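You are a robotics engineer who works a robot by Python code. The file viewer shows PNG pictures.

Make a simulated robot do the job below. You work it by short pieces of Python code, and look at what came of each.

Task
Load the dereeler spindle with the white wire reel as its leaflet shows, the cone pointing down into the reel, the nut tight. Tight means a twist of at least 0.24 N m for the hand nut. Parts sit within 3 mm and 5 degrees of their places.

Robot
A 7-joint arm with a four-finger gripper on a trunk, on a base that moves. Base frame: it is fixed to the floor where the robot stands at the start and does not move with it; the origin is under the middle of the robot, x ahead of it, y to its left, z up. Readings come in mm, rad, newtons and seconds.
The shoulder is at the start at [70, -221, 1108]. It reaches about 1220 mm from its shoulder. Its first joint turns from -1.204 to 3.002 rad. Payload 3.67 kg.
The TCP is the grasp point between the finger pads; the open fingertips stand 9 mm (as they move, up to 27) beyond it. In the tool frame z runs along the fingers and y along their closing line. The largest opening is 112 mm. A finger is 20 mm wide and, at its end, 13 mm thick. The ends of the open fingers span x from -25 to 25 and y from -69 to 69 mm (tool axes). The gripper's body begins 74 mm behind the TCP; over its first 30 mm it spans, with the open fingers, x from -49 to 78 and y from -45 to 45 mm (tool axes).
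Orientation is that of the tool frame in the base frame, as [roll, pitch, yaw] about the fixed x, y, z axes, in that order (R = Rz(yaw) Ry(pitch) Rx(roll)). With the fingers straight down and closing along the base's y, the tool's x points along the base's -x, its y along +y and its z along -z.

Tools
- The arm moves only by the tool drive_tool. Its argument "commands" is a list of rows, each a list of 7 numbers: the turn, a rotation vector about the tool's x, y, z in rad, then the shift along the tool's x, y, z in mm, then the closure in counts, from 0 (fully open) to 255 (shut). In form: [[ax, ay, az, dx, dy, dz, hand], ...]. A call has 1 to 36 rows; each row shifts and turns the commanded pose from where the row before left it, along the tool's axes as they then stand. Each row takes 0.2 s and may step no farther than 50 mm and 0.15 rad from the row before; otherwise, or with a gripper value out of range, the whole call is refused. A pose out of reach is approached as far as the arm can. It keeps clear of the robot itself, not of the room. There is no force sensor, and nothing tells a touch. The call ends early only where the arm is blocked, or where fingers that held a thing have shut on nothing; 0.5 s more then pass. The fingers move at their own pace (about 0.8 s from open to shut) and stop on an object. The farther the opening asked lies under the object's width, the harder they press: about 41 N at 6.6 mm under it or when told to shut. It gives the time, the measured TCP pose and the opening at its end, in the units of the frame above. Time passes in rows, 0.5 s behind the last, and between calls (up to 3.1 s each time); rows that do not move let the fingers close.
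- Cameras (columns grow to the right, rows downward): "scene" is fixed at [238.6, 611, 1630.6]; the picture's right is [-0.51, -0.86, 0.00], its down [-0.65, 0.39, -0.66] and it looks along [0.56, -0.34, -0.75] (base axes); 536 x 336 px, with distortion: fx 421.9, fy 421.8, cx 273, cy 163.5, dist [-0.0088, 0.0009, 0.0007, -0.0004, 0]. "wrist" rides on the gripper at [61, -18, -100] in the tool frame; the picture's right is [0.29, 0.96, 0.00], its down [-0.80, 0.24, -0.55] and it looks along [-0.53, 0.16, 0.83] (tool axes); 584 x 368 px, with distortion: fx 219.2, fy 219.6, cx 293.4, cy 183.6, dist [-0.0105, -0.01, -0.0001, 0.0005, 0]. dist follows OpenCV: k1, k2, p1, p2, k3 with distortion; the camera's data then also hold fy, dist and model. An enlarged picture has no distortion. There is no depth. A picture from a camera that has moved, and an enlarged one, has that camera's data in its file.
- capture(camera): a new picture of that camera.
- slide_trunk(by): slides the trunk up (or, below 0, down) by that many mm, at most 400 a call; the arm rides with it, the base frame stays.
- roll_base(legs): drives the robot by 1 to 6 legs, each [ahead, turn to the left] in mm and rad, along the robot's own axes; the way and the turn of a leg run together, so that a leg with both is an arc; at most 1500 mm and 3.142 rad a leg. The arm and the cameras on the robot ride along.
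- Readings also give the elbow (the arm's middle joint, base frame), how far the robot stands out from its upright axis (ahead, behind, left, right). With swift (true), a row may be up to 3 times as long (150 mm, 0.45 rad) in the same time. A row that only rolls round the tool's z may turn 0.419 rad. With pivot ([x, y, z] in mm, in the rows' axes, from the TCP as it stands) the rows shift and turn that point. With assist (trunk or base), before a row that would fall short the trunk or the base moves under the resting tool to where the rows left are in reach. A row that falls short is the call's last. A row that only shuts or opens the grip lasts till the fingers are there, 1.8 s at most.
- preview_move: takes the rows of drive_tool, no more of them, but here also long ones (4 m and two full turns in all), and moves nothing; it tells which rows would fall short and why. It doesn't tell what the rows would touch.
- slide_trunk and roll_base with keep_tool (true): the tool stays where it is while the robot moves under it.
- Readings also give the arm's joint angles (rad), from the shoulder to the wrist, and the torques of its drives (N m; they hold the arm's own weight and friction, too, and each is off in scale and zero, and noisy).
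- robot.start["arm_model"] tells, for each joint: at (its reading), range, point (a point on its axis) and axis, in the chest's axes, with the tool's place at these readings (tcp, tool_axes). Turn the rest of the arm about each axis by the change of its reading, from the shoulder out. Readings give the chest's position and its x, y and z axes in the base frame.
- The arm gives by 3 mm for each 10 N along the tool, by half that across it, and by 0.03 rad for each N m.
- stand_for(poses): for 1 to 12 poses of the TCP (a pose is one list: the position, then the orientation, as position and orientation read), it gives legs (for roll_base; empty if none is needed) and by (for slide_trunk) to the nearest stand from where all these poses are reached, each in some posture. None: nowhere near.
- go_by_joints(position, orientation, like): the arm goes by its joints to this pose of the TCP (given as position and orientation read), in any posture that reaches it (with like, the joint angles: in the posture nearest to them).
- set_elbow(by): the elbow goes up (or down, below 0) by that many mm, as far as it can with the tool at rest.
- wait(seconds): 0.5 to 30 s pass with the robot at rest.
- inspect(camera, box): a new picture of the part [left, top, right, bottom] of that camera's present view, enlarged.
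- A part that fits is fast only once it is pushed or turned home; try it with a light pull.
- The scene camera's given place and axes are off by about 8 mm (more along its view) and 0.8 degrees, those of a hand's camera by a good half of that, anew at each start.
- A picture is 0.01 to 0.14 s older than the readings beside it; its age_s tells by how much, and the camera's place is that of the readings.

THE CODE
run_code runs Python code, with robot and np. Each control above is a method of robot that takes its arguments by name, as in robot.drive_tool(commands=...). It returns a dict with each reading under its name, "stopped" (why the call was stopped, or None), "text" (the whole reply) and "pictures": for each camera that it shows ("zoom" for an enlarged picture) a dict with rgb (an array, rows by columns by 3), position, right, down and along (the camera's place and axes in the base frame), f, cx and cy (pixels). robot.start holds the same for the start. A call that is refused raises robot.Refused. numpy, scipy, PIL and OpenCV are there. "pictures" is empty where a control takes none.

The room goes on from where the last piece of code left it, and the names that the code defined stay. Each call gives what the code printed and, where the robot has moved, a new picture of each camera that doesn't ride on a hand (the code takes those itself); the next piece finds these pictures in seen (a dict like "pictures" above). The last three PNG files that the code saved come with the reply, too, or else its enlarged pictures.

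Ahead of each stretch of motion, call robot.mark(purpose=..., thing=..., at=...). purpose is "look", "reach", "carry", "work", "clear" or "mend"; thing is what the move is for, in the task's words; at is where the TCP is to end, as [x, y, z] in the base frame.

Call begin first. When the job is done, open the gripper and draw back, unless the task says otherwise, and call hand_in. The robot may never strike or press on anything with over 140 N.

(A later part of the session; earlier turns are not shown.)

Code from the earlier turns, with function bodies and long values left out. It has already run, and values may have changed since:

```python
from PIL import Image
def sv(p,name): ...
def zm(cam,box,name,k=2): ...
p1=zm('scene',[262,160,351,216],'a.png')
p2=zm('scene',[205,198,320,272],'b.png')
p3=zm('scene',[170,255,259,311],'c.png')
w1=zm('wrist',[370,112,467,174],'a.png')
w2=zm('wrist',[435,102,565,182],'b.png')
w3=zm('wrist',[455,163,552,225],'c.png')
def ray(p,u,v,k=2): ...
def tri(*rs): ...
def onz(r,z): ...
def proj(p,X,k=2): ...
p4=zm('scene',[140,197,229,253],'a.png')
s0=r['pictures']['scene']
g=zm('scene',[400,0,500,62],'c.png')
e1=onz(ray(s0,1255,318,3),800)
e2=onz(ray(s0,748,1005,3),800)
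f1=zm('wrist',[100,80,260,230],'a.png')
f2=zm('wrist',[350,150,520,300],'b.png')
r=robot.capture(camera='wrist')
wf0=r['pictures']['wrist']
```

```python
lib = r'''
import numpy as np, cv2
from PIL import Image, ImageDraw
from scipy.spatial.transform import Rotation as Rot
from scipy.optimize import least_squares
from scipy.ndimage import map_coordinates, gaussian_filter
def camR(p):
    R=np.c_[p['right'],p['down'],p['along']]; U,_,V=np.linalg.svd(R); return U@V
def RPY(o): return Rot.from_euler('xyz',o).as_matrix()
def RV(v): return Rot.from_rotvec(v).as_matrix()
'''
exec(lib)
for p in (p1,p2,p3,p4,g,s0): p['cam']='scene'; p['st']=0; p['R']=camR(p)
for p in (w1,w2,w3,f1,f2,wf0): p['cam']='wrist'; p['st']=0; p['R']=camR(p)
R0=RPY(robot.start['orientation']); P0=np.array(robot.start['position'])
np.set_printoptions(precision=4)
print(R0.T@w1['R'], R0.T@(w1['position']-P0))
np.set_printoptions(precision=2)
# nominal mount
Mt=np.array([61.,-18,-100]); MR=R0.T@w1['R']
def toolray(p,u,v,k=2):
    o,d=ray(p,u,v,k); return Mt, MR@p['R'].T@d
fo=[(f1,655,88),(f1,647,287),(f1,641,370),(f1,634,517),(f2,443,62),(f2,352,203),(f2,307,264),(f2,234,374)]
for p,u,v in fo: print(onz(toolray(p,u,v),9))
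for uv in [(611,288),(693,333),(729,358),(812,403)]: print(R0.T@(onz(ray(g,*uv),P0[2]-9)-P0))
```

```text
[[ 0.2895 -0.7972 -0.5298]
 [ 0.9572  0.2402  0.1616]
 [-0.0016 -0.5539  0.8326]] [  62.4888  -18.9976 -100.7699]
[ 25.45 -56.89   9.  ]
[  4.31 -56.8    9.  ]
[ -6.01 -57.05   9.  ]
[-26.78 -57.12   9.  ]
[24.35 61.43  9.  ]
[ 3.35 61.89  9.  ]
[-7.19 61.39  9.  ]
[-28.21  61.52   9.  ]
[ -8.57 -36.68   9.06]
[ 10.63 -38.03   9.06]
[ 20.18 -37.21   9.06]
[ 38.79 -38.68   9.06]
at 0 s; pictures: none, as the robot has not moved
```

```python
lib2 = r'''
PR={}; PRI={}; OBS=[]
def par(n,v,sig=None):
    PR[n]=np.atleast_1d(np.array(v,float)).copy()
    if sig is not None: PRI[n]=(PR[n].copy(),np.ones(len(PR[n]))*np.array(sig,float))
def campose(p,Q):
    c=Q['c_'+p['cam']]; R=p['R']; t=p['position']+R@c[:3]; R=R@RV(c[3:]*1e-3)
    k='s%d'%p['st']
    if p['cam']=='wrist' and k in Q:
        e=Q[k]; E=RV(e[3:]*1e-3); h=ST[p['st']]['P']; t=h+E@(t-h)+e[:3]; R=E@R
    return t,R
def hand(st,Q=None):
    Q=PR if Q is None else Q
    P,R=ST[st]['P'],ST[st]['R']; k='s%d'%st
    if k in Q: P=P+Q[k][:3]; R=RV(Q[k][3:]*1e-3)@R
    return P,R
def pj(p,X,Q=None):
    t,R=campose(p,PR if Q is None else Q); Y=(np.atleast_2d(X)-t)@R
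    return np.c_[p['cx']+p['f']*Y[:,0]/Y[:,2],p['cy']+p.get('fy',p['f'])*Y[:,1]/Y[:,2]]
def rays(p,uv,Q=None):
    t,R=campose(p,PR if Q is None else Q); uv=np.atleast_2d(uv)
    D=np.c_[(uv[:,0]-p['cx'])/p['f'],(uv[:,1]-p['cy'])/p.get('fy',p['f']),np.ones(len(uv))]@R.T
    return t,D,R
def k2(u,v,k=2): return np.array([(u+.5)/k-.5,(v+.5)/k-.5])
def bz(p,u,v,z,k=2):
    t,D,_=rays(p,k2(u,v,k)); return t+D[0]*(z-t[2])/D[0,2]
def circ_res(p,uv,c,n,r,Q):
    t,D,R=rays(p,uv,Q); dn=D@n; s=((c-t)@n)/dn; X=t+D*s[:,None]-c; rr=np.linalg.norm(X,axis=1); e=X/rr[:,None]
    ed=(e*D).sum(1)
    gu=s*(e@R[:,0]-ed*(R[:,0]@n)/dn)/p['f']; gv=s*(e@R[:,1]-ed*(R[:,1]@n)/dn)/p['f']
    return (rr-r)/np.hypot(gu,gv)
def ores(o,Q):
    if o['k']=='pt': return (pj(o['p'],o['f'](Q),Q)[0]-o['uv'])
    if o['k']=='ci': return circ_res(o['p'],o['uv'],*o['f'](Q),Q)
    return np.atleast_1d(o['f'](Q))
class Rec(dict):
    def __init__(s,d): dict.__init__(s,d); s.used=set()
    def __getitem__(s,k): s.used.add(k); return dict.__getitem__(s,k)
def solve(free=None,obs=None,it=8,show=False):
    global COV
    obs=OBS if obs is None else obs
    deps=[]
    for o in obs:
        q=Rec(PR); ores(o,q); deps.append(q.used)
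    allu=set().union(*deps)
    names=[n for n in PR if n in allu and (free is None or n in free)]
    idx={};N=0
    for n in names: idx[n]=N;N+=len(PR[n])
    for _ in range(it):
        H=np.eye(N)*1e-7;b=np.zeros(N)
        for o,dp in zip(obs,deps):
            dp=[n for n in dp if n in idx]
            if not dp: continue
            r=ores(o,PR); J=[];I=[]
            for n in dp:
                for j in range(len(PR[n])):
                    PR[n][j]+=1e-3; J.append((ores(o,PR)-r)/1e-3); PR[n][j]-=1e-3; I.append(idx[n]+j)
            J=np.array(J).T; w=np.ones(len(r))/o['s']**2
            if o['k']=='ci':
                w=w*min(1,8/len(r)); sc=max(0.5,2*np.median(abs(r))); w=w/(1+(r/sc)**2)
            H[np.ix_(I,I)]+=J.T@(J*w[:,None]); b[I]+=J.T@(w*r)
        for n in names:
            if n in PRI:
                m,s=PRI[n]; I=np.arange(len(m))+idx[n]; H[I,I]+=1/s**2; b[I]+=(PR[n]-m)/s**2
        d=-np.linalg.solve(H,b)
        for n in names: PR[n]+=d[idx[n]:idx[n]+len(PR[n])]
        if abs(d).max()<0.005: break
    C=np.linalg.inv(H); COV={n:np.sqrt(np.diag(C))[idx[n]:idx[n]+len(PR[n])] for n in names}
    if show:
        for n in names: print(n,PR[n],'+-',COV[n])
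def rep(obs=None,th=0):
    for o in (OBS if obs is None else obs):
        r=ores(o,PR); e=np.sqrt(np.mean(r**2))
        if e>th: print(o['n'],o['p']['cam'] if 'p' in o else '',o['p']['st'] if 'p' in o else '',len(r),'rms %.2f'%e,(r if len(r)<4 else 'mean %.2f'%r.mean()))
def addpt(n,p,u,v,f,s=1.0,k=2): OBS.append(dict(k='pt',n=n,p=p,uv=k2(u,v,k),f=f,s=s))
def cpts(c,n,r,a,ref):
    e1=ref-n*(ref@n); e1/=np.linalg.norm(e1); e2=np.cross(n,e1)
    return c+r*(np.outer(np.cos(a),e1)+np.outer(np.sin(a),e2))
def edges(p,f,arc=(-180,180),w=5,N=72,th=2.0):
    "angle 0 = side nearest the camera"
    c,n,r=f(PR); t,_=campose(p,PR); a=np.radians(np.linspace(arc[0],arc[1],N,endpoint=False))
    U=pj(p,cpts(c,n,r,a,t-c)); T=pj(p,cpts(c,n,r,a+.01,t-c))-U; T/=np.linalg.norm(T,axis=1)[:,None]; Nn=np.c_[T[:,1],-T[:,0]]
    return edge_at(p,U,Nn,w,th)
def edge_at(p,U,Nn,w,th):
    if 'sm' not in p: p['sm']=gaussian_filter(p['rgb'].astype(float),(0.7,0.7,0))
    im=p['sm']; s=np.arange(-w-1,w+1.01,.25); out=[]
    for u,nn in zip(U,Nn):
        if not(w+2<u[0]<im.shape[1]-w-3 and w+2<u[1]<im.shape[0]-w-3): continue
        tt=np.array([-nn[1],nn[0]]); pr=0
        for dt in (-1,0,1):
            X=u+np.outer(s,nn)+dt*tt
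            pr=pr+np.stack([map_coordinates(im[:,:,ch],[X[:,1],X[:,0]],order=1) for ch in range(3)],1)/3
        gr=np.linalg.norm(pr[6:]-pr[:-6],axis=1)/1.5; ss=s[3:-3]; i=gr.argmax()
        if i==0 or i==len(gr)-1 or gr[i]<th: continue
        d=0.5*(gr[i-1]-gr[i+1])/(gr[i-1]-2*gr[i]+gr[i+1]-1e-9)
        out.append(u+nn*(ss[i]+d*.25))
    return np.array(out).reshape(-1,2)
def mkci(n,p,f,arc=(-180,180),w=5,s=0.4,N=72,th=2.0,clean=0.7):
    uv=edges(p,f,arc,w,N,th)
    if len(uv)<8: print('few edges',n,len(uv)); return None
    c,nn,r=f(PR); e1=np.cross(nn,[.3,.5,.8]); e1/=np.linalg.norm(e1); e2=np.cross(nn,e1)
    r0=circ_res(p,uv,c,nn,r,PR)
    J=np.stack([circ_res(p,uv,c+e1*.01,nn,r,PR)-r0,circ_res(p,uv,c+e2*.01,nn,r,PR)-r0,circ_res(p,uv,c,nn,r+.01,PR)-r0],1)/.01
    best=None; rg=np.random.default_rng(0)
    for _ in range(200):
        I=rg.choice(len(uv),3,replace=False)
        x=np.linalg.lstsq(J[I],-r0[I],rcond=None)[0]; m=abs(r0+J@x)<clean
        if best is None or m.sum()>best.sum(): best=m
    x=np.linalg.lstsq(J[best],-r0[best],rcond=None)[0]; best=abs(r0+J@x)<clean
    return dict(k='ci',n=n,p=p,uv=uv[best],f=f,s=s)
def addci(n,p,f,**kw):
    OBS[:]=[o for o in OBS if not(o['n']==n and o.get('p') is p)]
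    o=mkci(n,p,f,**kw)
    if o: OBS.append(o)
    return o
def draw(p,fs=(),name=None,k=2,pts=None,obs=None):
    im=Image.fromarray(p['rgb']); im=im.resize((im.width*k,im.height*k),Image.BICUBIC); d=ImageDraw.Draw(im)
    for f in fs:
        c,n,r=f(PR); U=(pj(p,cpts(c,n,r,np.linspace(0,2*np.pi,90),np.array([.3,.5,.8])))+.5)*k-.5
        for u in U: d.rectangle([u[0]-.5,u[1]-.5,u[0]+.5,u[1]+.5],fill=(255,255,0))
    for o in (OBS if obs is None else obs):
        if o.get('p') is p:
            for u in (np.atleast_2d(o['uv'])+.5)*k-.5: d.ellipse([u[0]-1,u[1]-1,u[0]+1,u[1]+1],fill=(255,0,0))
    if pts is not None:
        for u in (pj(p,pts)+.5)*k-.5: d.ellipse([u[0]-2,u[1]-2,u[0]+2,u[1]+2],fill=(0,255,255))
    if name: im.save(name)
    return im
def tile(ims,name,nc=2):
    W=max(i.width for i in ims);H=max(i.height for i in ims); nr=(len(ims)+nc-1)//nc
    T=Image.new('RGB',(W*nc,H*nr))
    for j,i in enumerate(ims): T.paste(i,((j%nc)*W,(j//nc)*H))
    T.save(name)
'''
exec(lib2)
Z=np.array([0,0,1.])
ST={0:dict(P=w1['position']-R0@Mt,R=R0,read=robot.start)}
par('c_scene',np.zeros(6),[7,7,12,12,12,12]); par('c_wrist',np.zeros(6),[3.5,3.5,6,7,7,7])
par('sp',[688,372,907,811]) # x,y,ztop,zplate
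par('scr',[77,0.4e3,812]) # half diagonal, yaw mrad, z
par('nut',[800,214,818]);par('cone',[712,220,823]);par('disc',[639,515,828]);par('reel',[790,518,859])
par('fing',[25,5,56,9],[0.7,0.7,0.5,0.7])
def scr(i): return lambda Q: np.r_[Q['sp'][:2]+Q['scr'][0]*np.array([np.cos(Q['scr'][1]*1e-3-np.pi/4-i*np.pi/2),np.sin(Q['scr'][1]*1e-3-np.pi/4-i*np.pi/2)]),Q['scr'][2]]
top=lambda n:(lambda Q:Q[n][:3])
for n,a,b in [('nut',(p1,408,150),(w1,319,647)),('cone',(p1,621,426),(w1,621,254)),('sp',(p2,539,108),(w2,706,537)),('disc',(p3,545,289),(w2,1024,384)),('reel',(p4,512,269),(w3,679,472))]:
    addpt('i'+n,*a,top(n)); addpt('i'+n,*b,top(n))
for i,(a,b) in enumerate([((506,82),(137,572)),((846,284),(262,200)),((594,597),(708,157)),((246,368),(529,538))]):
    addpt('iscr',p2,*a,scr(i)); addpt('iscr',w2,*b,scr(i))
def ftip(st,i,sy):
    def f(Q):
        F=Q['fing']; P,R=hand(st,Q); return P+R@np.array([[F[0],F[1],-F[1],-F[0]][i],sy*F[2],F[3]])
    return f
for j,(p,u,v) in enumerate(fo): addpt('ft',p,u,v,ftip(0,j%4,-1 if j<4 else 1),s=2)
for j,uv in enumerate([(611,288),(693,333),(729,358),(812,403)]): addpt('ft',g,*uv,ftip(0,3-j,-1),s=2)
solve(show=True); rep()
```

```text
c_scene [ 0.22 -2.39 -4.43 12.39 -2.08  6.21] +- [4.74 3.94 8.21 3.38 3.77 2.35]
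c_wrist [-1.64 -1.17  5.63  5.42  0.74 -6.47] +- [0.57 0.54 1.14 2.74 3.8  2.31]
sp [693.11 365.7  908.61 811.  ] +- [   1.67    4.4     3.51 3162.28]
scr [ 76.75 400.31 814.25] +- [0.78 3.61 4.41]
nut [802.81 207.94 823.9 ] +- [1.94 3.   4.15]
cone [715.9  213.41 827.93] +- [1.44 2.99 4.07]
disc [644.49 509.96 827.43] +- [2.01 5.82 4.55]
reel [794.26 513.53 859.35] +- [2.44 5.89 4.26]
fing [24.8   4.91 56.08  8.94] +- [0.28 0.22 0.45 0.69]
inut scene 0 2 rms 0.08 [-0.07 -0.08]
inut wrist 0 2 rms 0.07 [ 0.  -0.1]
icone scene 0 2 rms 0.01 [-0.01 -0.01]
icone wrist 0 2 rms 0.01 [-0.   -0.01]
isp scene 0 2 rms 0.22 [0.16 0.26]
isp wrist 0 2 rms 0.37 [-0.09  0.51]
idisc scene 0 2 rms 0.01 [-0.01 -0.01]
idisc wrist 0 2 rms 0.01 [-0.   -0.02]
ireel scene 0 2 rms 0.16 [-0.13 -0.19]
ireel wrist 0 2 rms 0.19 [ 0.02 -0.26]
iscr scene 0 2 rms 0.26 [ 0.37 -0.03]
iscr wrist 0 2 rms 0.14 [ 0.01 -0.2 ]
iscr scene 0 2 rms 0.10 [-0.12  0.06]
iscr wrist 0 2 rms 0.06 [-0.08 -0.02]
iscr scene 0 2 rms 0.07 [ 0.08 -0.06]
iscr wrist 0 2 rms 0.06 [-0.08  0.  ]
iscr scene 0 2 rms 0.14 [-0.16  0.12]
iscr wrist 0 2 rms 0.22 [0.29 0.12]
ft wrist 0 2 rms 0.63 [0.49 0.74]
ft wrist 0 2 rms 0.56 [-0.68 -0.4 ]
ft wrist 0 2 rms 0.08 [0.12 0.02]
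ft wrist 0 2 rms 0.56 [-0.28  0.74]
ft wrist 0 2 rms 0.60 [ 0.8  -0.28]
ft wrist 0 2 rms 0.92 [-1.19 -0.51]
ft wrist 0 2 rms 0.53 [ 0.63 -0.41]
ft wrist 0 2 rms 0.20 [-0.16 -0.24]
ft scene 0 2 rms 0.47 [ 0.55 -0.36]
ft scene 0 2 rms 0.85 [-1.19  0.2 ]
ft scene 0 2 rms 0.64 [ 0.58 -0.69]
ft scene 0 2 rms 0.56 [-0.08  0.79]
at 0 s; pictures: none, as the robot has not moved
```

```python
par('tab',[803])
par('Dd',[5.6,9.3,17,30,12]) # hole, top r, depth flange top, flange r, hub r
par('Cd',[5.4,9.3,15,21,11])
par('Rd',[11.8,47])
def C(n,dn,ri,di=None):
    return lambda Q:(Q[n][:3]-Z*(Q[dn][di] if di is not None else 0),Z,Q[dn][ri])
def Cb(n,dn,ri): return lambda Q:(np.r_[Q[n][:2],Q['tab'][0]],Z,Q[dn][ri])
def fl(n,dn): return [C(n,dn,0),C(n,dn,1),C(n,dn,3,2),C(n,dn,4,2),Cb(n,dn,3)]
tile([draw(p3,fl('disc','Dd'),k=1),draw(w2,fl('disc','Dd'),k=1),draw(p1,fl('cone','Cd'),k=1),draw(w1,fl('cone','Cd'),k=1),
 draw(p4,[C('reel','Rd',0),C('reel','Rd',1),Cb('reel','Rd',1)],k=1),draw(w3,[C('reel','Rd',0),C('reel','Rd',1),Cb('reel','Rd',1)],k=1)],'a.png')
def addpart(n,dn,p,w=4):
    F=fl(n,dn)
    addci(n+'_hole',p,F[0],w=w); addci(n+'_top',p,F[1],w=w,th=1); addci(n+'_fl',p,F[2],w=w,th=1); addci(n+'_hub',p,F[3],arc=(-70,70),w=w,th=.7,s=.8); addci(n+'_bot',p,F[4],arc=(-65,65),w=w,th=1,s=.6)
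def addreel(p,w=4):
    addci('reel_hole',p,C('reel','Rd',0),w=w); addci('reel_fl',p,C('reel','Rd',1),w=w,arc=(85,275)); addci('reel_bot',p,Cb('reel','Rd',1),arc=(-80,80),w=w,s=.6)
for w in (4,2):
    for p in (p3,w2): addpart('disc','Dd',p,w)
    for p in (p1,w1): addpart('cone','Cd',p,w)
    for p in (p4,w3): addreel(p,w)
    solve()
solve(show=True); rep(th=.3)
tile([draw(p3,fl('disc','Dd')),draw(w2,fl('disc','Dd')),draw(p1,fl('cone','Cd')),draw(w1,fl('cone','Cd'))],'b.png')
```

```text
few edges disc_bot 0
few edges reel_fl 0
c_scene [ 0.05 -1.65 -6.71 12.56 -2.93  6.64] +- [3.98 2.95 6.92 1.44 2.01 1.93]
c_wrist [-1.93 -1.22  5.86  4.98  2.79 -6.38] +- [0.28 0.44 1.08 1.01 1.77 2.12]
sp [692.85 367.12 908.49 811.  ] +- [   1.28    3.81    2.66 3162.28]
scr [ 76.91 400.92 814.08] +- [0.67 3.51 3.36]
nut [802.84 209.07 823.63] +- [1.41 2.51 3.27]
cone [715.89 214.55 827.55] +- [0.97 2.51 3.22]
disc [644.09 511.71 827.6 ] +- [1.64 5.02 3.23]
reel [794.19 515.29 859.4 ] +- [1.87 5.05 2.98]
fing [24.76  4.9  56.01  8.93] +- [0.27 0.22 0.43 0.69]
tab [803.99] +- [3.41]
Dd [ 5.34  9.38 13.89 28.7  11.85] +- [0.06 0.09 0.15 0.24 0.15]
Cd [ 5.38  9.39 13.81 21.81 11.88] +- [0.06 0.09 0.15 0.18 0.14]
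Rd [12.26 49.39] +- [0.11 0.42]
isp wrist 0 2 rms 0.36 [-0.02  0.5 ]
ireel wrist 0 2 rms 0.31 [-0.43 -0.1 ]
ft wrist 0 2 rms 0.47 [0.52 0.42]
ft wrist 0 2 rms 0.68 [-0.77 -0.59]
ft wrist 0 2 rms 0.60 [-0.51  0.68]
ft wrist 0 2 rms 0.68 [ 0.92 -0.29]
ft wrist 0 2 rms 0.90 [-1.12 -0.59]
ft wrist 0 2 rms 0.60 [ 0.67 -0.51]
ft scene 0 2 rms 0.40 [ 0.31 -0.47]
ft scene 0 2 rms 1.12 [-1.58 -0.03]
ft scene 0 2 rms 0.69 [ 0.11 -0.97]
ft scene 0 2 rms 0.58 [-0.73  0.39]
disc_hub scene 0 70 rms 0.34 mean 0.10
at 0 s; pictures: a.png
```

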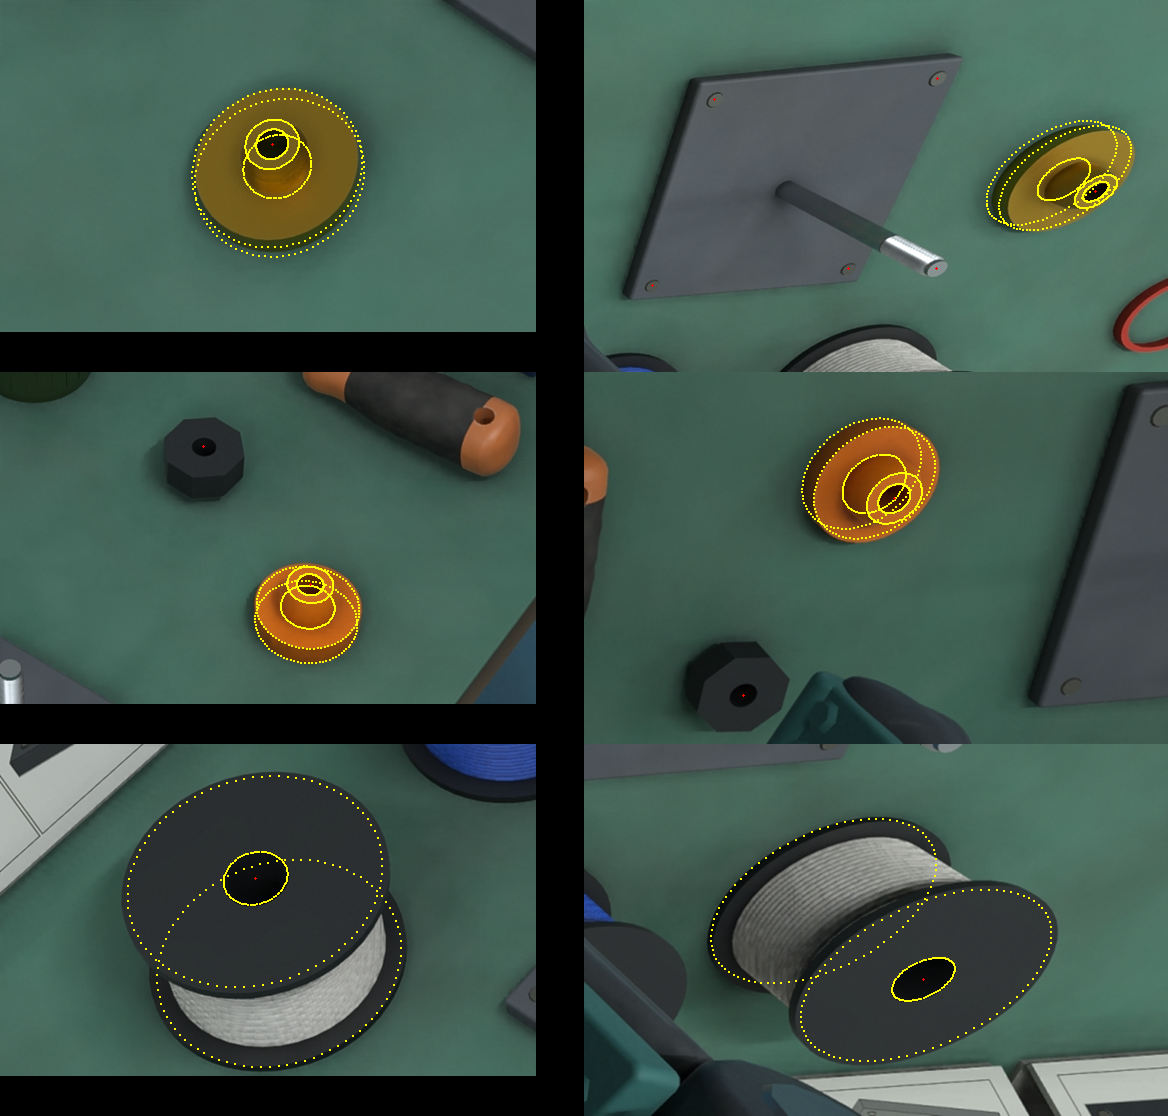

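View /workdir/runs/start0/b.png

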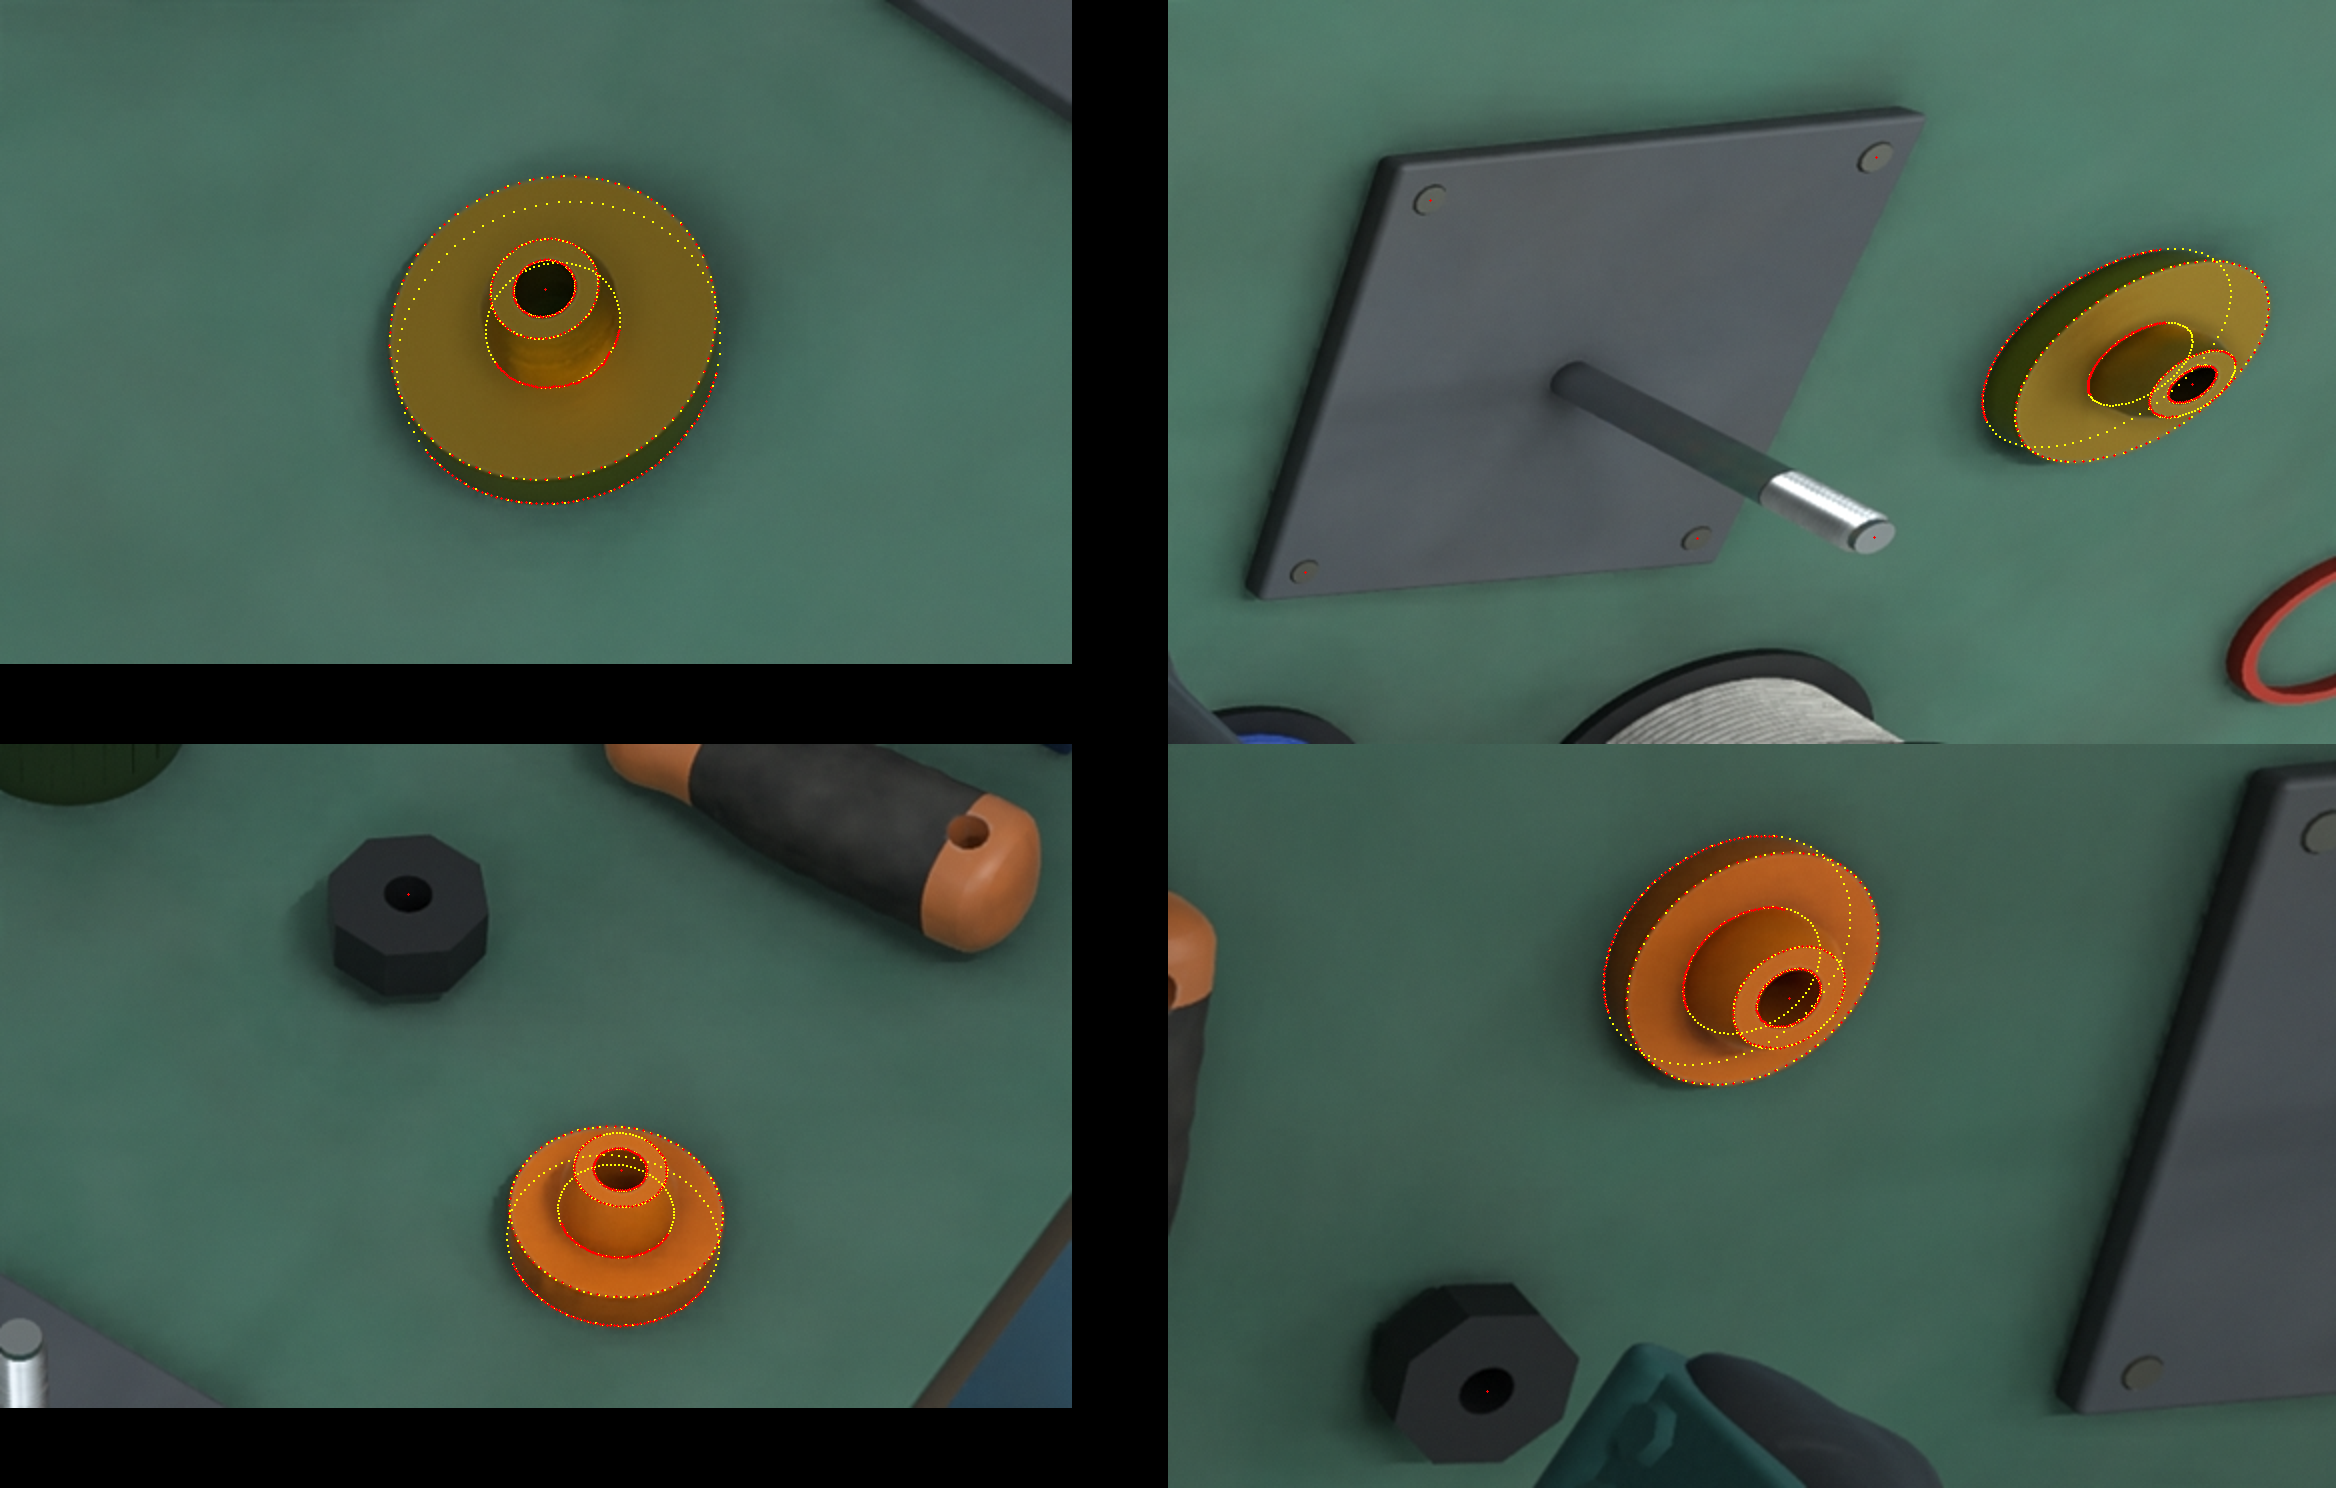

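```python
AM=robot.start['arm_model']; A0=np.array(AM['at']); AP=np.array(AM['point']); AA=np.array(AM['axis']); AA/=np.linalg.norm(AA,axis=1)[:,None]; AR=np.array(AM['range'])
def fk(q):
    R=np.eye(3);t=np.zeros(3);pts=[];ax=[]
    for i in range(7):
        pts.append(R@AP[i]+t); ax.append(R@AA[i]); E=RV(AA[i]*(q[i]-A0[i])); t=t+R@(AP[i]-E@AP[i]); R=R@E
    return R@np.array(AM['tcp'])+t,R@np.array(AM['tool_axes']).T,np.array(pts),np.array(ax)
def ik(P,R,base,q0,zc=1108):
    B=RV([0,0,base[2]]); Pc=B.T@(P-np.r_[base[:2],zc]); Rc=B.T@R
    def f(q):
        p,r,_,_=fk(q); return np.r_[p-Pc,300*Rot.from_matrix(r@Rc.T).as_rotvec(),1.0*(q-q0)]
    s=least_squares(f,np.clip(q0,AR[:,0]+.06,AR[:,1]-.06),bounds=(AR[:,0]+.05,AR[:,1]-.05))
    return s.x,np.linalg.norm(s.fun[:6]),B@fk(s.x)[2][3]+np.r_[base[:2],zc]
RD=np.diag([-1.,1,-1])
def TR(psi,th=0):
    "psi: heading in deg; th: fingers lean forward (deg)"
    return RV([0,0,np.radians(psi)])@RV([0,-np.radians(th),0])@RD
print(TR(23,70))
keys=[('disc',[645,516,825],TR(23)),('sp',[693,371,940],TR(23)),('reel',[796,520,850],TR(23)),('cone1',[700,208,832],TR(23,72)),('set',[700,208,832],TR(23,-18)),('cone2',[690,200,836],TR(23,80)),('nut',[804,212,830],TR(23))]
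for leg in [(0,.6),(0,.8),(100,.6),(100,.8),(180,.7)]:
    d,a=leg; base=np.array([d*np.sin(a)/a,d*(1-np.cos(a))/a,a]); print(leg,base); q=A0.copy()
    for n,P,R in keys:
        q,e,el=ik(np.array(P,float),R,base,q); print('  ',n,q,'%.1f'%e,el.round())
```

```text
[[-0.31 -0.39  0.86]
 [-0.13  0.92  0.37]
 [-0.94  0.   -0.34]]
(0, 0.6) [0.  0.  0.6]
   disc [ 2.21 -0.31  0.19  1.42  0.05 -0.75  0.53] 0.0 [ 433.  231. 1371.]
   sp [ 2.45 -0.12  0.15  1.67 -0.   -0.77  0.39] 0.0 [ 439.  115. 1481.]
   reel [ 2.04 -0.2   0.11  1.04 -0.01 -0.99  0.43] 0.0 [ 512.  209. 1305.]
   cone1 [ 2.19 -0.35 -0.09  2.32  0.32  1.29  0.33] 0.0 [ 430.  239. 1362.]
   set [ 2.31 -0.02 -0.05  1.76  0.14 -0.87  0.07] 0.0 [ 515.   96. 1431.]
   cone2 [ 2.13 -0.35 -0.09  2.33  0.38  1.49  0.33] 0.0 [ 442.  248. 1335.]
   nut [ 2.29  0.   -0.11  1.69  0.14 -0.61  0.01] 0.0 [ 527.   87. 1425.]
(0, 0.8) [0.  0.  0.8]
   disc [ 2.24 -0.14  0.07  1.56  0.05 -0.67  0.52] 0.0 [ 448.  255. 1400.]
   sp [ 2.5   0.02 -0.01  1.79 -0.01 -0.71  0.38] 0.0 [ 453.  132. 1503.]
   reel [ 2.12 -0.01  0.01  1.23  0.   -0.89  0.41] 0.0 [ 525.  233. 1347.]
   cone1 [ 2.09 -0.35 -0.34  2.4   0.31  1.33  0.56] 0.0 [ 397.  332. 1322.]
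   set [ 2.37  0.15 -0.2   1.87  0.11 -0.8   0.05] 0.0 [ 537.  112. 1449.]
   cone2 [ 2.05 -0.24 -0.26  2.41  0.39  1.56  0.45] 0.0 [ 449.  310. 1313.]
   nut [ 2.36  0.18 -0.26  1.81  0.11 -0.54 -0.01] 0.0 [ 549.  101. 1444.]
(100, 0.6) [94.11 29.11  0.6 ]
   disc [ 2.33 -0.35  0.28  1.65  0.05 -0.62  0.6 ] 0.0 [ 481.  254. 1416.]
   sp [ 2.57 -0.14  0.22  1.9  -0.01 -0.65  0.47] 0.0 [ 486.  126. 1521.]
   reel [ 2.2  -0.22  0.18  1.37 -0.02 -0.81  0.5 ] 0.0 [ 564.  229. 1376.]
   cone1 [ 2.17 -0.35  0.04  2.46  0.44  1.48  0.29] 11.4 [ 524.  274. 1354.]
   set [ 2.41 -0.05 -0.01  2.    0.17 -0.72  0.07] 0.0 [ 572.  119. 1469.]
   cone2 [ 2.08 -0.35  0.04  2.46  0.51  1.7   0.31] 12.3 [ 540.  285. 1316.]
   nut [ 2.4  -0.03 -0.08  1.95  0.18 -0.46 -0.  ] 0.0 [ 582.  111. 1466.]
(100, 0.8) [89.67 37.91  0.8 ]
   disc [ 2.35 -0.21  0.12  1.8   0.12 -0.54  0.53] 0.0 [ 484.  290. 1440.]
   sp [ 2.62 -0.04  0.02  2.03  0.04 -0.59  0.4 ] 0.0 [ 486.  157. 1540.]
   reel [ 2.26 -0.07  0.02  1.54  0.05 -0.72  0.43] 0.0 [ 565.  265. 1408.]
   cone1 [ 2.02 -0.35 -0.2   2.46  0.5   1.5   0.51] 49.0 [ 492.  383. 1288.]
   set [ 2.45  0.11 -0.2   2.11  0.16 -0.65  0.03] 0.0 [ 591.  145. 1483.]
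   cone2 [ 1.92 -0.35 -0.19  2.46  0.62  1.72  0.56] 46.2 [ 503.  393. 1243.]
   nut [ 2.45  0.14 -0.26  2.05  0.16 -0.39 -0.04] 0.0 [ 603.  130. 1481.]
(180, 0.7) [165.66  60.47   0.7 ]
   disc [ 2.43 -0.35  0.26  1.88  0.18 -0.49  0.56] 0.0 [ 503.  300. 1453.]
   sp [ 2.69 -0.14  0.17  2.13  0.1  -0.54  0.43] 0.0 [ 507.  163. 1554.]
   reel [ 2.33 -0.21  0.12  1.66  0.09 -0.65  0.46] 0.0 [ 590.  275. 1431.]
   cone1 [ 1.98 -0.35  0.08  2.46  0.7   1.69  0.36] 79.1 [ 597.  372. 1269.]
   set [ 2.49 -0.01 -0.08  2.24  0.24 -0.57  0.02] 0.0 [ 624.  162. 1498.]
   cone2 [ 1.87 -0.35  0.07  2.46  0.77  1.93  0.43] 72.1 [ 609.  382. 1219.]
   nut [ 2.49  0.02 -0.15  2.19  0.24 -0.31 -0.07] 0.0 [ 637.  145. 1498.]
at 0 s; pictures: none, as the robot has not moved
```

```python
lib3=r'''
from scipy.interpolate import PchipInterpolator
from scipy.spatial.transform import Slerp
def station(r):
    global CUR,LAST,WF
    LAST=r; CUR=max(ST)+1
    WF=robot.capture(camera='wrist')['pictures']['wrist']; WF['cam']='wrist'; WF['st']=CUR; WF['R']=camR(WF)
    R=WF['R']@MR.T; P=WF['position']-R@Mt
    ST[CUR]=dict(P=P,R=R,read=r,full=WF)
    par('s%d'%CUR,np.zeros(6),SSIG)
    print('st',CUR,'t',r['t'],'stopped',r['stopped'],'P',np.array(r['position']),'gap',r['finger_gap'],'| cam-read',P-r['position'],1e3*Rot.from_matrix(R@RPY(r['orientation']).T).as_rotvec())
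    print('   q',r['joint angles'],'tau',r['joint torques'])
def look(cam,X,rad=0):
    b=WF if cam=='wrist' else s0; H,W=b['rgb'].shape[:2]; X=np.atleast_2d(X)
    a=np.linspace(0,2*np.pi,12); XX=np.concatenate([x+rad*np.c_[np.cos(a),np.sin(a),0*a] for x in X])
    U=pj(b,XX); n=(U-[b['cx'],b['cy']])/b['f']; r2=(n**2).sum(1)[:,None]; U=n*(1+b['dist'][0]*r2+b['dist'][1]*r2**2)*b['f']+[b['cx'],b['cy']]
    lo,hi=U.min(0),U.max(0); c=(lo+hi)/2; s=min(1,max(1/6,(hi[0]-lo[0])/W,(hi[1]-lo[1])/H)); w,h=W*s,H*s
    if not(0<c[0]<W and 0<c[1]<H): print('out of view',c); return None
    x0=np.clip(c[0]-w/2,0,W-w); y0=np.clip(c[1]-h/2,0,H-h)
    p=robot.inspect(camera=cam,box=[int(round(v)) for v in (x0,y0,x0+w,y0+h)])['pictures']['zoom']
    p['cam']=cam;p['st']=CUR;p['R']=camR(p); return p
def cur(): return np.array(LAST['position']),RPY(LAST['orientation'])
def torows(Ps,Rs,G):
    return [[*map(float,Rot.from_matrix(Rs[i].T@Rs[i+1]).as_rotvec()),*map(float,Rs[i].T@(Ps[i+1]-Ps[i])),int(round(G[i+1]))] for i in range(len(Ps)-1)]
def plan(wps,v=35,w=0.11,blend=20,nmin=2,ramp=2.5):
    "wps: (P,R,grip), the first is the start; rounded corners, eased ends"
    Ps=np.array([a[0] for a in wps],float); Rs=Rot.from_matrix(np.array([a[1] for a in wps])); G=np.array([a[2] for a in wps],float)
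    L=np.r_[0,np.cumsum([max(np.linalg.norm(Ps[i+1]-Ps[i])/v,(Rs[i].inv()*Rs[i+1]).magnitude()/w,1e-3) for i in range(len(Ps)-1)])]
    n=max(nmin,int(np.ceil(L[-1]+ramp))); t=np.arange(n)+.5; sp=np.minimum(1,np.minimum(t,n-t)/ramp); s=np.r_[0,np.cumsum(sp)]/sp.sum()*L[-1]
    sl=Slerp(L,Rs); oP=[];oR=[]
    for x in s:
        h=max(0,min(blend/v,x,L[-1]-x)); xs=np.clip(x+np.linspace(-h,h,15),0,L[-1])
        oP.append([np.interp(xs,L,Ps[:,j]).mean() for j in range(3)]); oR.append(sl(xs).mean().as_matrix())
    return np.array(oP),np.array(oR),np.interp(s,L,G)
def go(wps,start=None,pre=False,**kw):
    global GRIP,CMD
    P,R=cur() if start is None else start
    pl=plan([(P,R,GRIP)]+list(wps),**kw); rows=torows(*pl)
    if pre: print(len(rows),robot.preview_move(commands=rows)['text']); return pl
    r=robot.drive_tool(commands=rows); GRIP=wps[-1][2]; CMD=(np.array(wps[-1][0],float),wps[-1][1]); station(r)
    print('   rows',len(rows),'err',cur()[0]-CMD[0],1e3*Rot.from_matrix(cur()[1]@CMD[1].T).as_rotvec())
    return r
def grip(g,n=1):
    global GRIP
    r=robot.drive_tool(commands=[[0,0,0,0,0,0,int(x)] for x in np.atleast_1d(g)]*n); GRIP=int(np.atleast_1d(g)[-1]); station(r); return r
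'''
exec(lib3)
SSIG=[.5,.5,.5,1,1,1]; GRIP=0
par('s0',np.zeros(6),SSIG)
robot.mark(purpose='reach',thing='brass disc for the dereeler spindle',at=[645,515,825])
r=robot.roll_base(legs=[[0,0.65]])
print(r['text']); station(r)
Image.fromarray(WF['rgb']).resize((1168,736),Image.BICUBIC).save('a.png')
```

```text
t: 2.4
position: [601.1, 363.7, 1176.1]
orientation: [3.142, 0.001, -2.492]
finger_gap: 112.1
joint angles: [2.81, -0.047, 0.248, 1.721, -0.04, -1.089, 0.267]
joint torques: [40.21, 5.26, -0.91, -12.88, 0.01, -0.01, 0.17]
elbow: [330.4, 13.8, 1587.5]
trunk travel left (down, up): [-556.0, 284.0]
robot x, y, heading: [-5.5, 0.3, 0.65]
stands out: [759.0, 280.0, 300.0, 300.0]
chest position: [0.9, -0.9, 1107.8]
chest axes: [[0.797, 0.604, -0.0002], [-0.604, 0.797, 0.0], [0.0002, 0.0001, 1.0]]
st 1 t 2.4 stopped None P [ 601.1  363.7 1176.1] gap 112.1 | cam-read [-2.18  1.45 -0.5 ] [-2.23  1.   -2.38]
   q [2.81, -0.047, 0.248, 1.721, -0.04, -1.089, 0.267] tau [40.21, 5.26, -0.91, -12.88, 0.01, -0.01, 0.17]
at 2 s; pictures: scene, a.png
```

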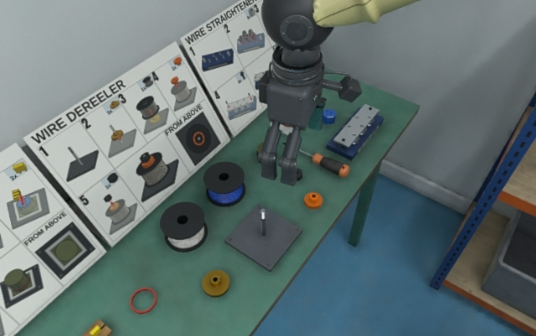

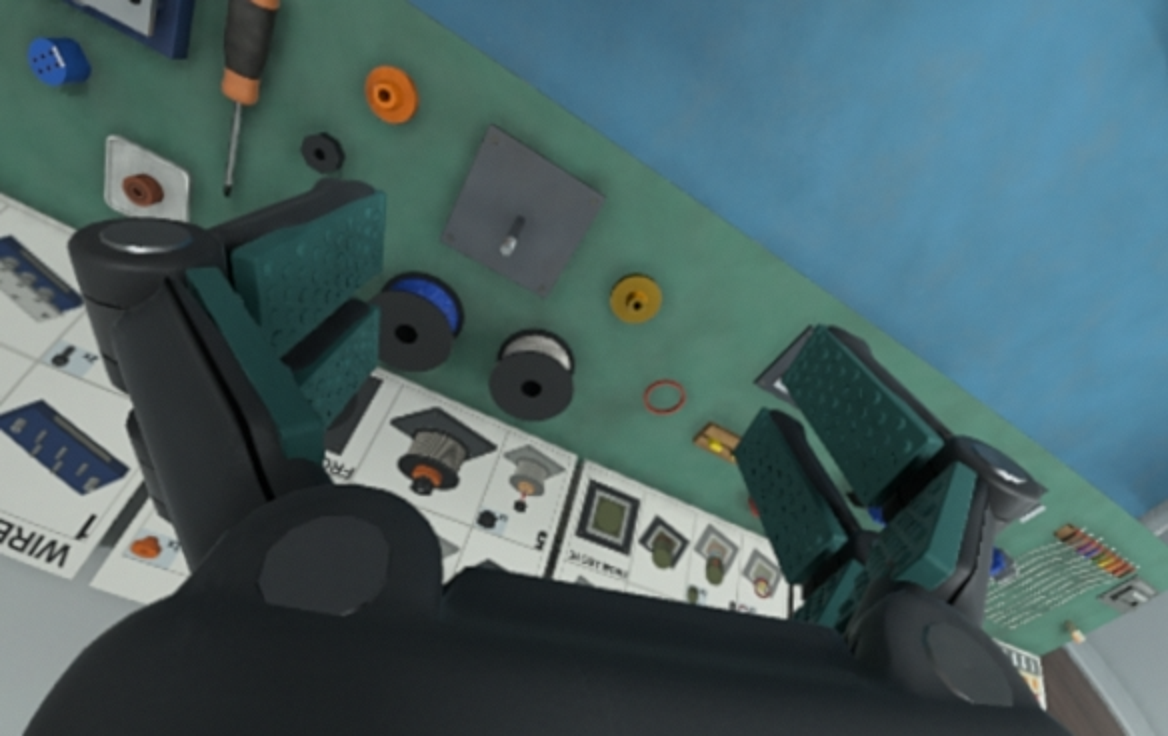

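```python
np.set_printoptions(precision=4)
print(WF['position'],WF['R']); print(RV([0,0,-.65])@WF['position'],RV([0,0,-.65])@WF['R']); print(wf0['position'],wf0['R'])
np.set_printoptions(precision=2)
r=robot.capture(camera='wrist')['pictures']['wrist']; print(r['position'])
a1=look('wrist',[PR['cone'],PR['nut']],30); a2=look('wrist',[scr(i)(PR) for i in range(4)],12); a3=look('wrist',PR['disc'],35); a4=look('wrist',PR['reel'],55)
g1=look('scene',hand(1)[0]+[0,0,15],70)
par('Sd',[4.3,3.5,5.0])
SC=lambda i:(lambda Q:(scr(i)(Q),Z,Q['Sd'][1]))
SPT=C('sp','Sd',0)
tile([draw(a1,fl('cone','Cd')[:3],k=1,pts=PR['nut']),draw(a2,[SC(i) for i in range(4)]+[SPT],k=1),draw(a3,fl('disc','Dd')[:3],k=1),draw(a4,[C('reel','Rd',0),C('reel','Rd',1)],k=1)],'a.png')
draw(g1,pts=np.array([ftip(1,i,s)(PR) for i in range(4) for s in(-1,1)]),name='b.png')
draw(a2,name='c.png');
```

```text
[ 561.1  314.2 1275.7] [[-0.8081  0.4911  0.3252]
 [ 0.5891  0.6734  0.4468]
 [ 0.0004  0.5526 -0.8334]]
[ 636.8322  -89.4406 1275.7   ] [[-0.2868  0.7985  0.5293]
 [ 0.958   0.2388  0.1588]
 [ 0.0004  0.5526 -0.8334]]
[ 637.3  -91.1 1276.4] [[-0.2889  0.7973  0.5299]
 [ 0.9574  0.2406  0.16  ]
 [ 0.0001  0.5535 -0.8328]]
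[ 561.1  314.2 1275.7]
at 2 s; pictures: a.png, b.png, c.png
```

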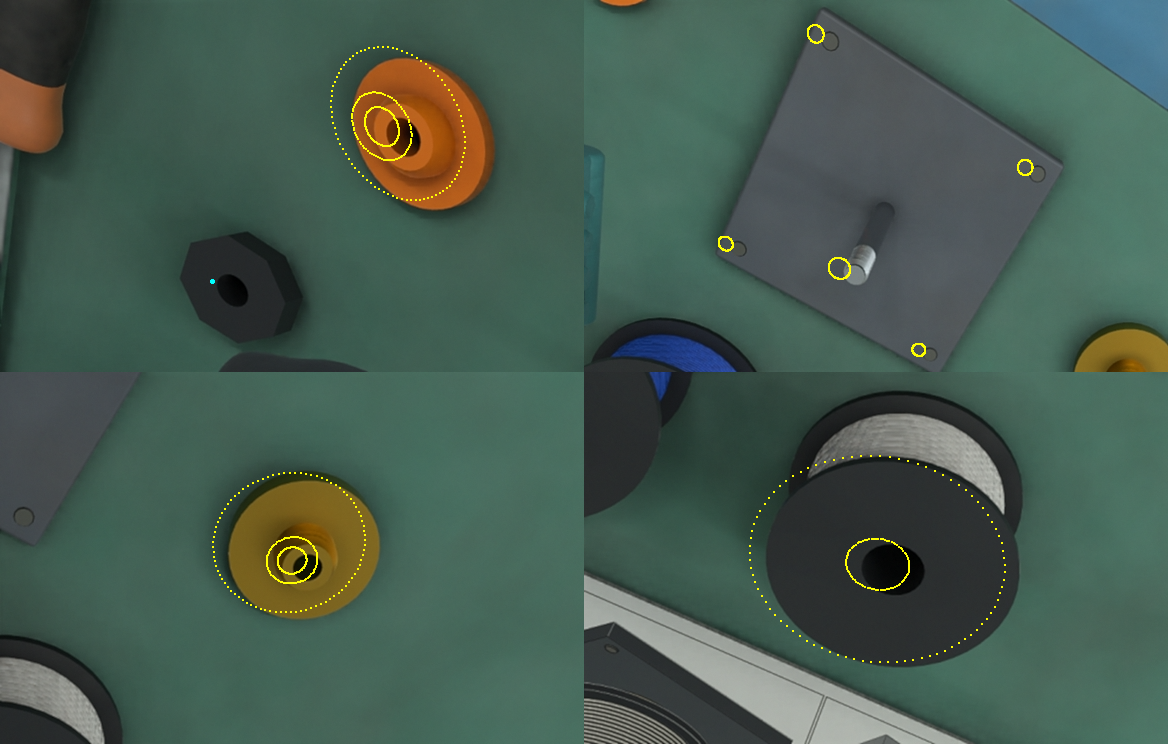

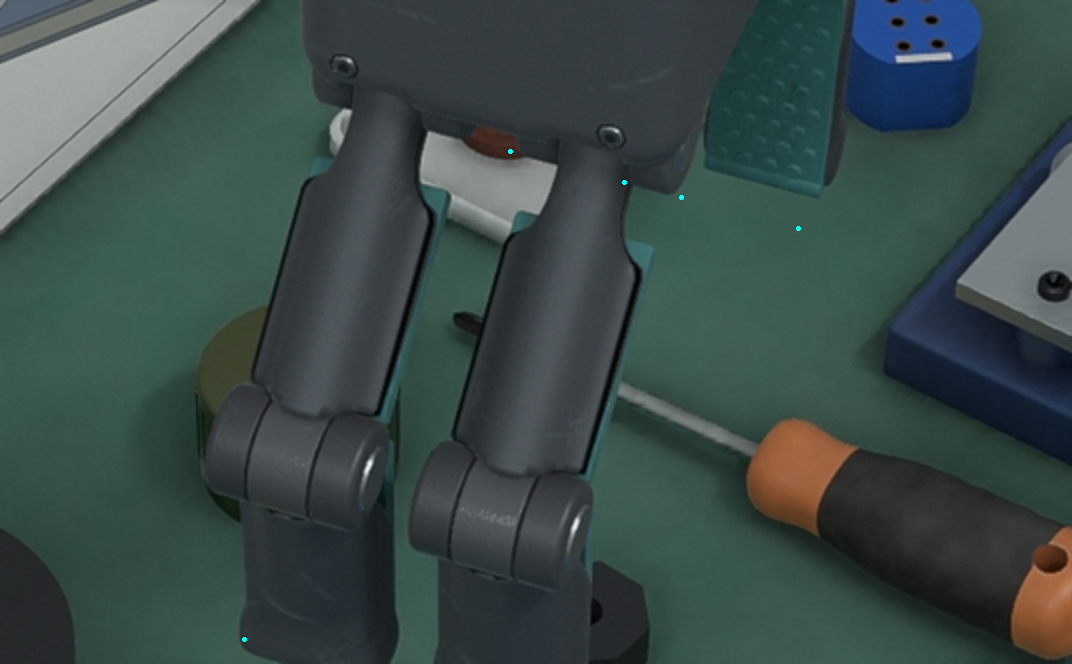

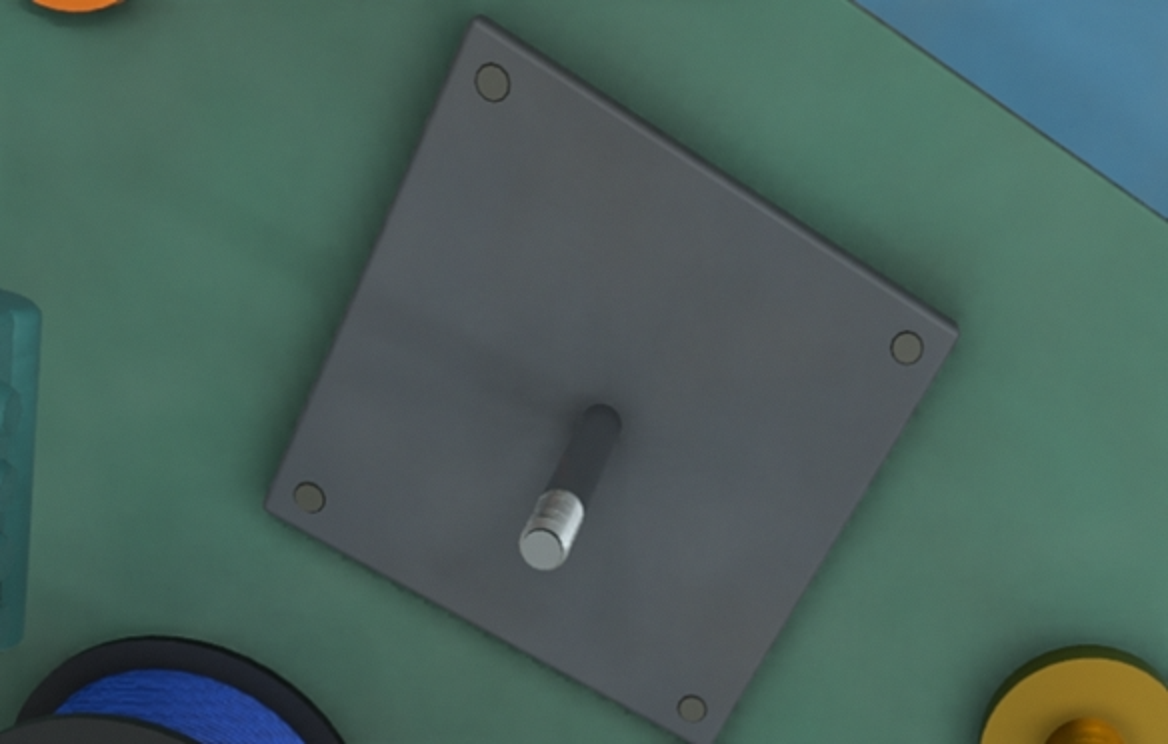

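```python
SSIG=[20]*6
SGC=np.array([.8,.8,.8,1.3,1.3,1.3]); SGR=np.array([.6,.6,.6,1.3,1.3,1.3])
def poseobs(st):
    k='s%d'%st; PRI[k]=(np.zeros(6),np.array(SSIG,float)); R=ST[st]['R']; rd=ST[st]['read']; Pr=np.array(rd['position']); Rr=RPY(rd['orientation'])
    OBS.append(dict(k='x',n='camp%d'%st,s=1,f=lambda Q:(Q[k]-np.r_[R@Q['mnt'][:3],R@Q['mnt'][3:]])/SGC))
    def fr(Q):
        P,Rh=hand(st,Q); return np.r_[P-Pr,1e3*Rot.from_matrix(Rh@Rr.T).as_rotvec()]/SGR
    OBS.append(dict(k='x',n='read%d'%st,s=1,f=fr))
par('mnt',np.zeros(6),[.3,.3,.3,1.5,1.5,1.5])
poseobs(0);poseobs(1)
_station=station
def station(r): _station(r); poseobs(CUR)
for i,uv in enumerate([(309,497),(492,82),(907,348),(692,709)]): addpt('iscr',a2,*uv,scr(i))
addpt('isp',a2,543,549,top('sp'))
addpt('icone',a1,403,136,top('cone'),k=1,s=2); addpt('inut',a1,232,290,top('nut'),k=1,s=2); addpt('idisc',a3,307,568-372,top('disc'),k=1,s=2); addpt('ireel',a4,893-584,569-372,top('reel'),k=1,s=2)
addpt('ft',g1,706,168,ftip(1,1,-1),s=2); addpt('ft',g1,821,196,ftip(1,0,-1),s=2)
solve()
par('Nd',[5.3])
def addplate(p,which=range(4),sp=True,w=3):
    for i in which: addci('scr%d'%i,p,SC(i),w=w,N=36,th=1,s=.6,clean=1)
    if sp: addci('sptop',p,SPT,w=w,N=36,arc=(-100,100),s=.6)
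for w in (4,2):
    addpart('cone','Cd',a1,w); addpart('disc','Dd',a3,w); addreel(a4,w)
    for p in (p1,w1,a1): addci('nut_hole',p,C('nut','Nd',0),w=w)
    solve()
OBS[:]=[o for o in OBS if o['n'] not in('icone','inut','idisc','ireel')]
solve(show=True); rep(th=.45)
for o in OBS:
    if o['k']=='x': print(o['n'],ores(o,PR))
```

```text
c_scene [ -3.3    2.83 -15.51  13.24  -4.32   4.93] +- [1.21 1.12 1.53 1.   1.22 1.11]
c_wrist [-2.06 -1.03  5.21  6.02  3.76 -8.07] +- [0.23 0.44 0.8  1.14 1.24 1.3 ]
sp [692.68 372.59 904.53 811.  ] +- [   0.65    0.67    1.14 3162.28]
scr [ 77.77 402.81 809.23] +- [0.21 2.38 1.21]
nut [804.4  213.03 818.74] +- [0.65 0.54 1.17]
cone [716.39 218.48 822.81] +- [0.57 0.5  1.15]
disc [643.01 518.76 822.86] +- [0.76 0.88 1.18]
reel [794.83 522.67 854.98] +- [0.85 0.92 1.15]
fing [24.88  4.96 56.3   8.94] +- [0.23 0.21 0.3  0.69]
tab [798.99] +- [1.19]
Dd [ 5.41  9.48 14.03 29.01 11.95] +- [0.04 0.04 0.09 0.07 0.09]
Cd [ 5.45  9.49 13.96 22.04 12.02] +- [0.03 0.03 0.1  0.05 0.08]
Rd [12.39 49.92] +- [0.04 0.1 ]
s0 [ 0.9   0.63 -0.48  0.47 -0.36  0.57] +- [0.46 0.49 0.4  0.91 0.89 0.81]
s1 [ 1.61 -0.98  0.28  1.03 -0.62  1.62] +- [0.46 0.48 0.4  0.92 0.89 0.81]
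mnt [-0.17 -0.12  0.02 -0.33 -0.54 -0.79] +- [0.28 0.28 0.28 0.98 0.98 0.97]
Nd [5.22] +- [0.03]
ft wrist 0 2 rms 0.79 [ 1.1  -0.21]
ft wrist 0 2 rms 1.01 [-0.47 -1.36]
ft wrist 0 2 rms 0.57 [0.8  0.09]
ft wrist 0 2 rms 0.91 [-1.23 -0.4 ]
ft scene 0 2 rms 0.94 [ 0.66 -1.16]
ft scene 0 2 rms 1.27 [-1.57 -0.88]
ft scene 0 2 rms 1.29 [ 0.1  -1.81]
ft scene 0 2 rms 0.88 [-1.08 -0.62]
camp0   6 rms 0.59 mean 0.22
read0   6 rms 0.57 mean -0.10
camp1   6 rms 0.94 mean 0.26
read1   6 rms 0.70 mean -0.30
isp wrist 1 2 rms 0.49 [-0.45  0.52]
ft scene 1 2 rms 0.62 [-0.87 -0.06]
ft scene 1 2 rms 0.97 [-0.41  1.31]
camp0 [ 0.9   0.94 -0.57  0.11  0.14 -0.18]
read0 [-0.99 -0.61  0.48  0.36 -0.28  0.44]
camp1 [ 1.74 -1.24  0.38  0.34 -0.3   0.64]
read1 [-0.96  0.77 -0.36 -0.93  0.29 -0.59]
at 2 s; pictures: none, as the robot has not moved
```

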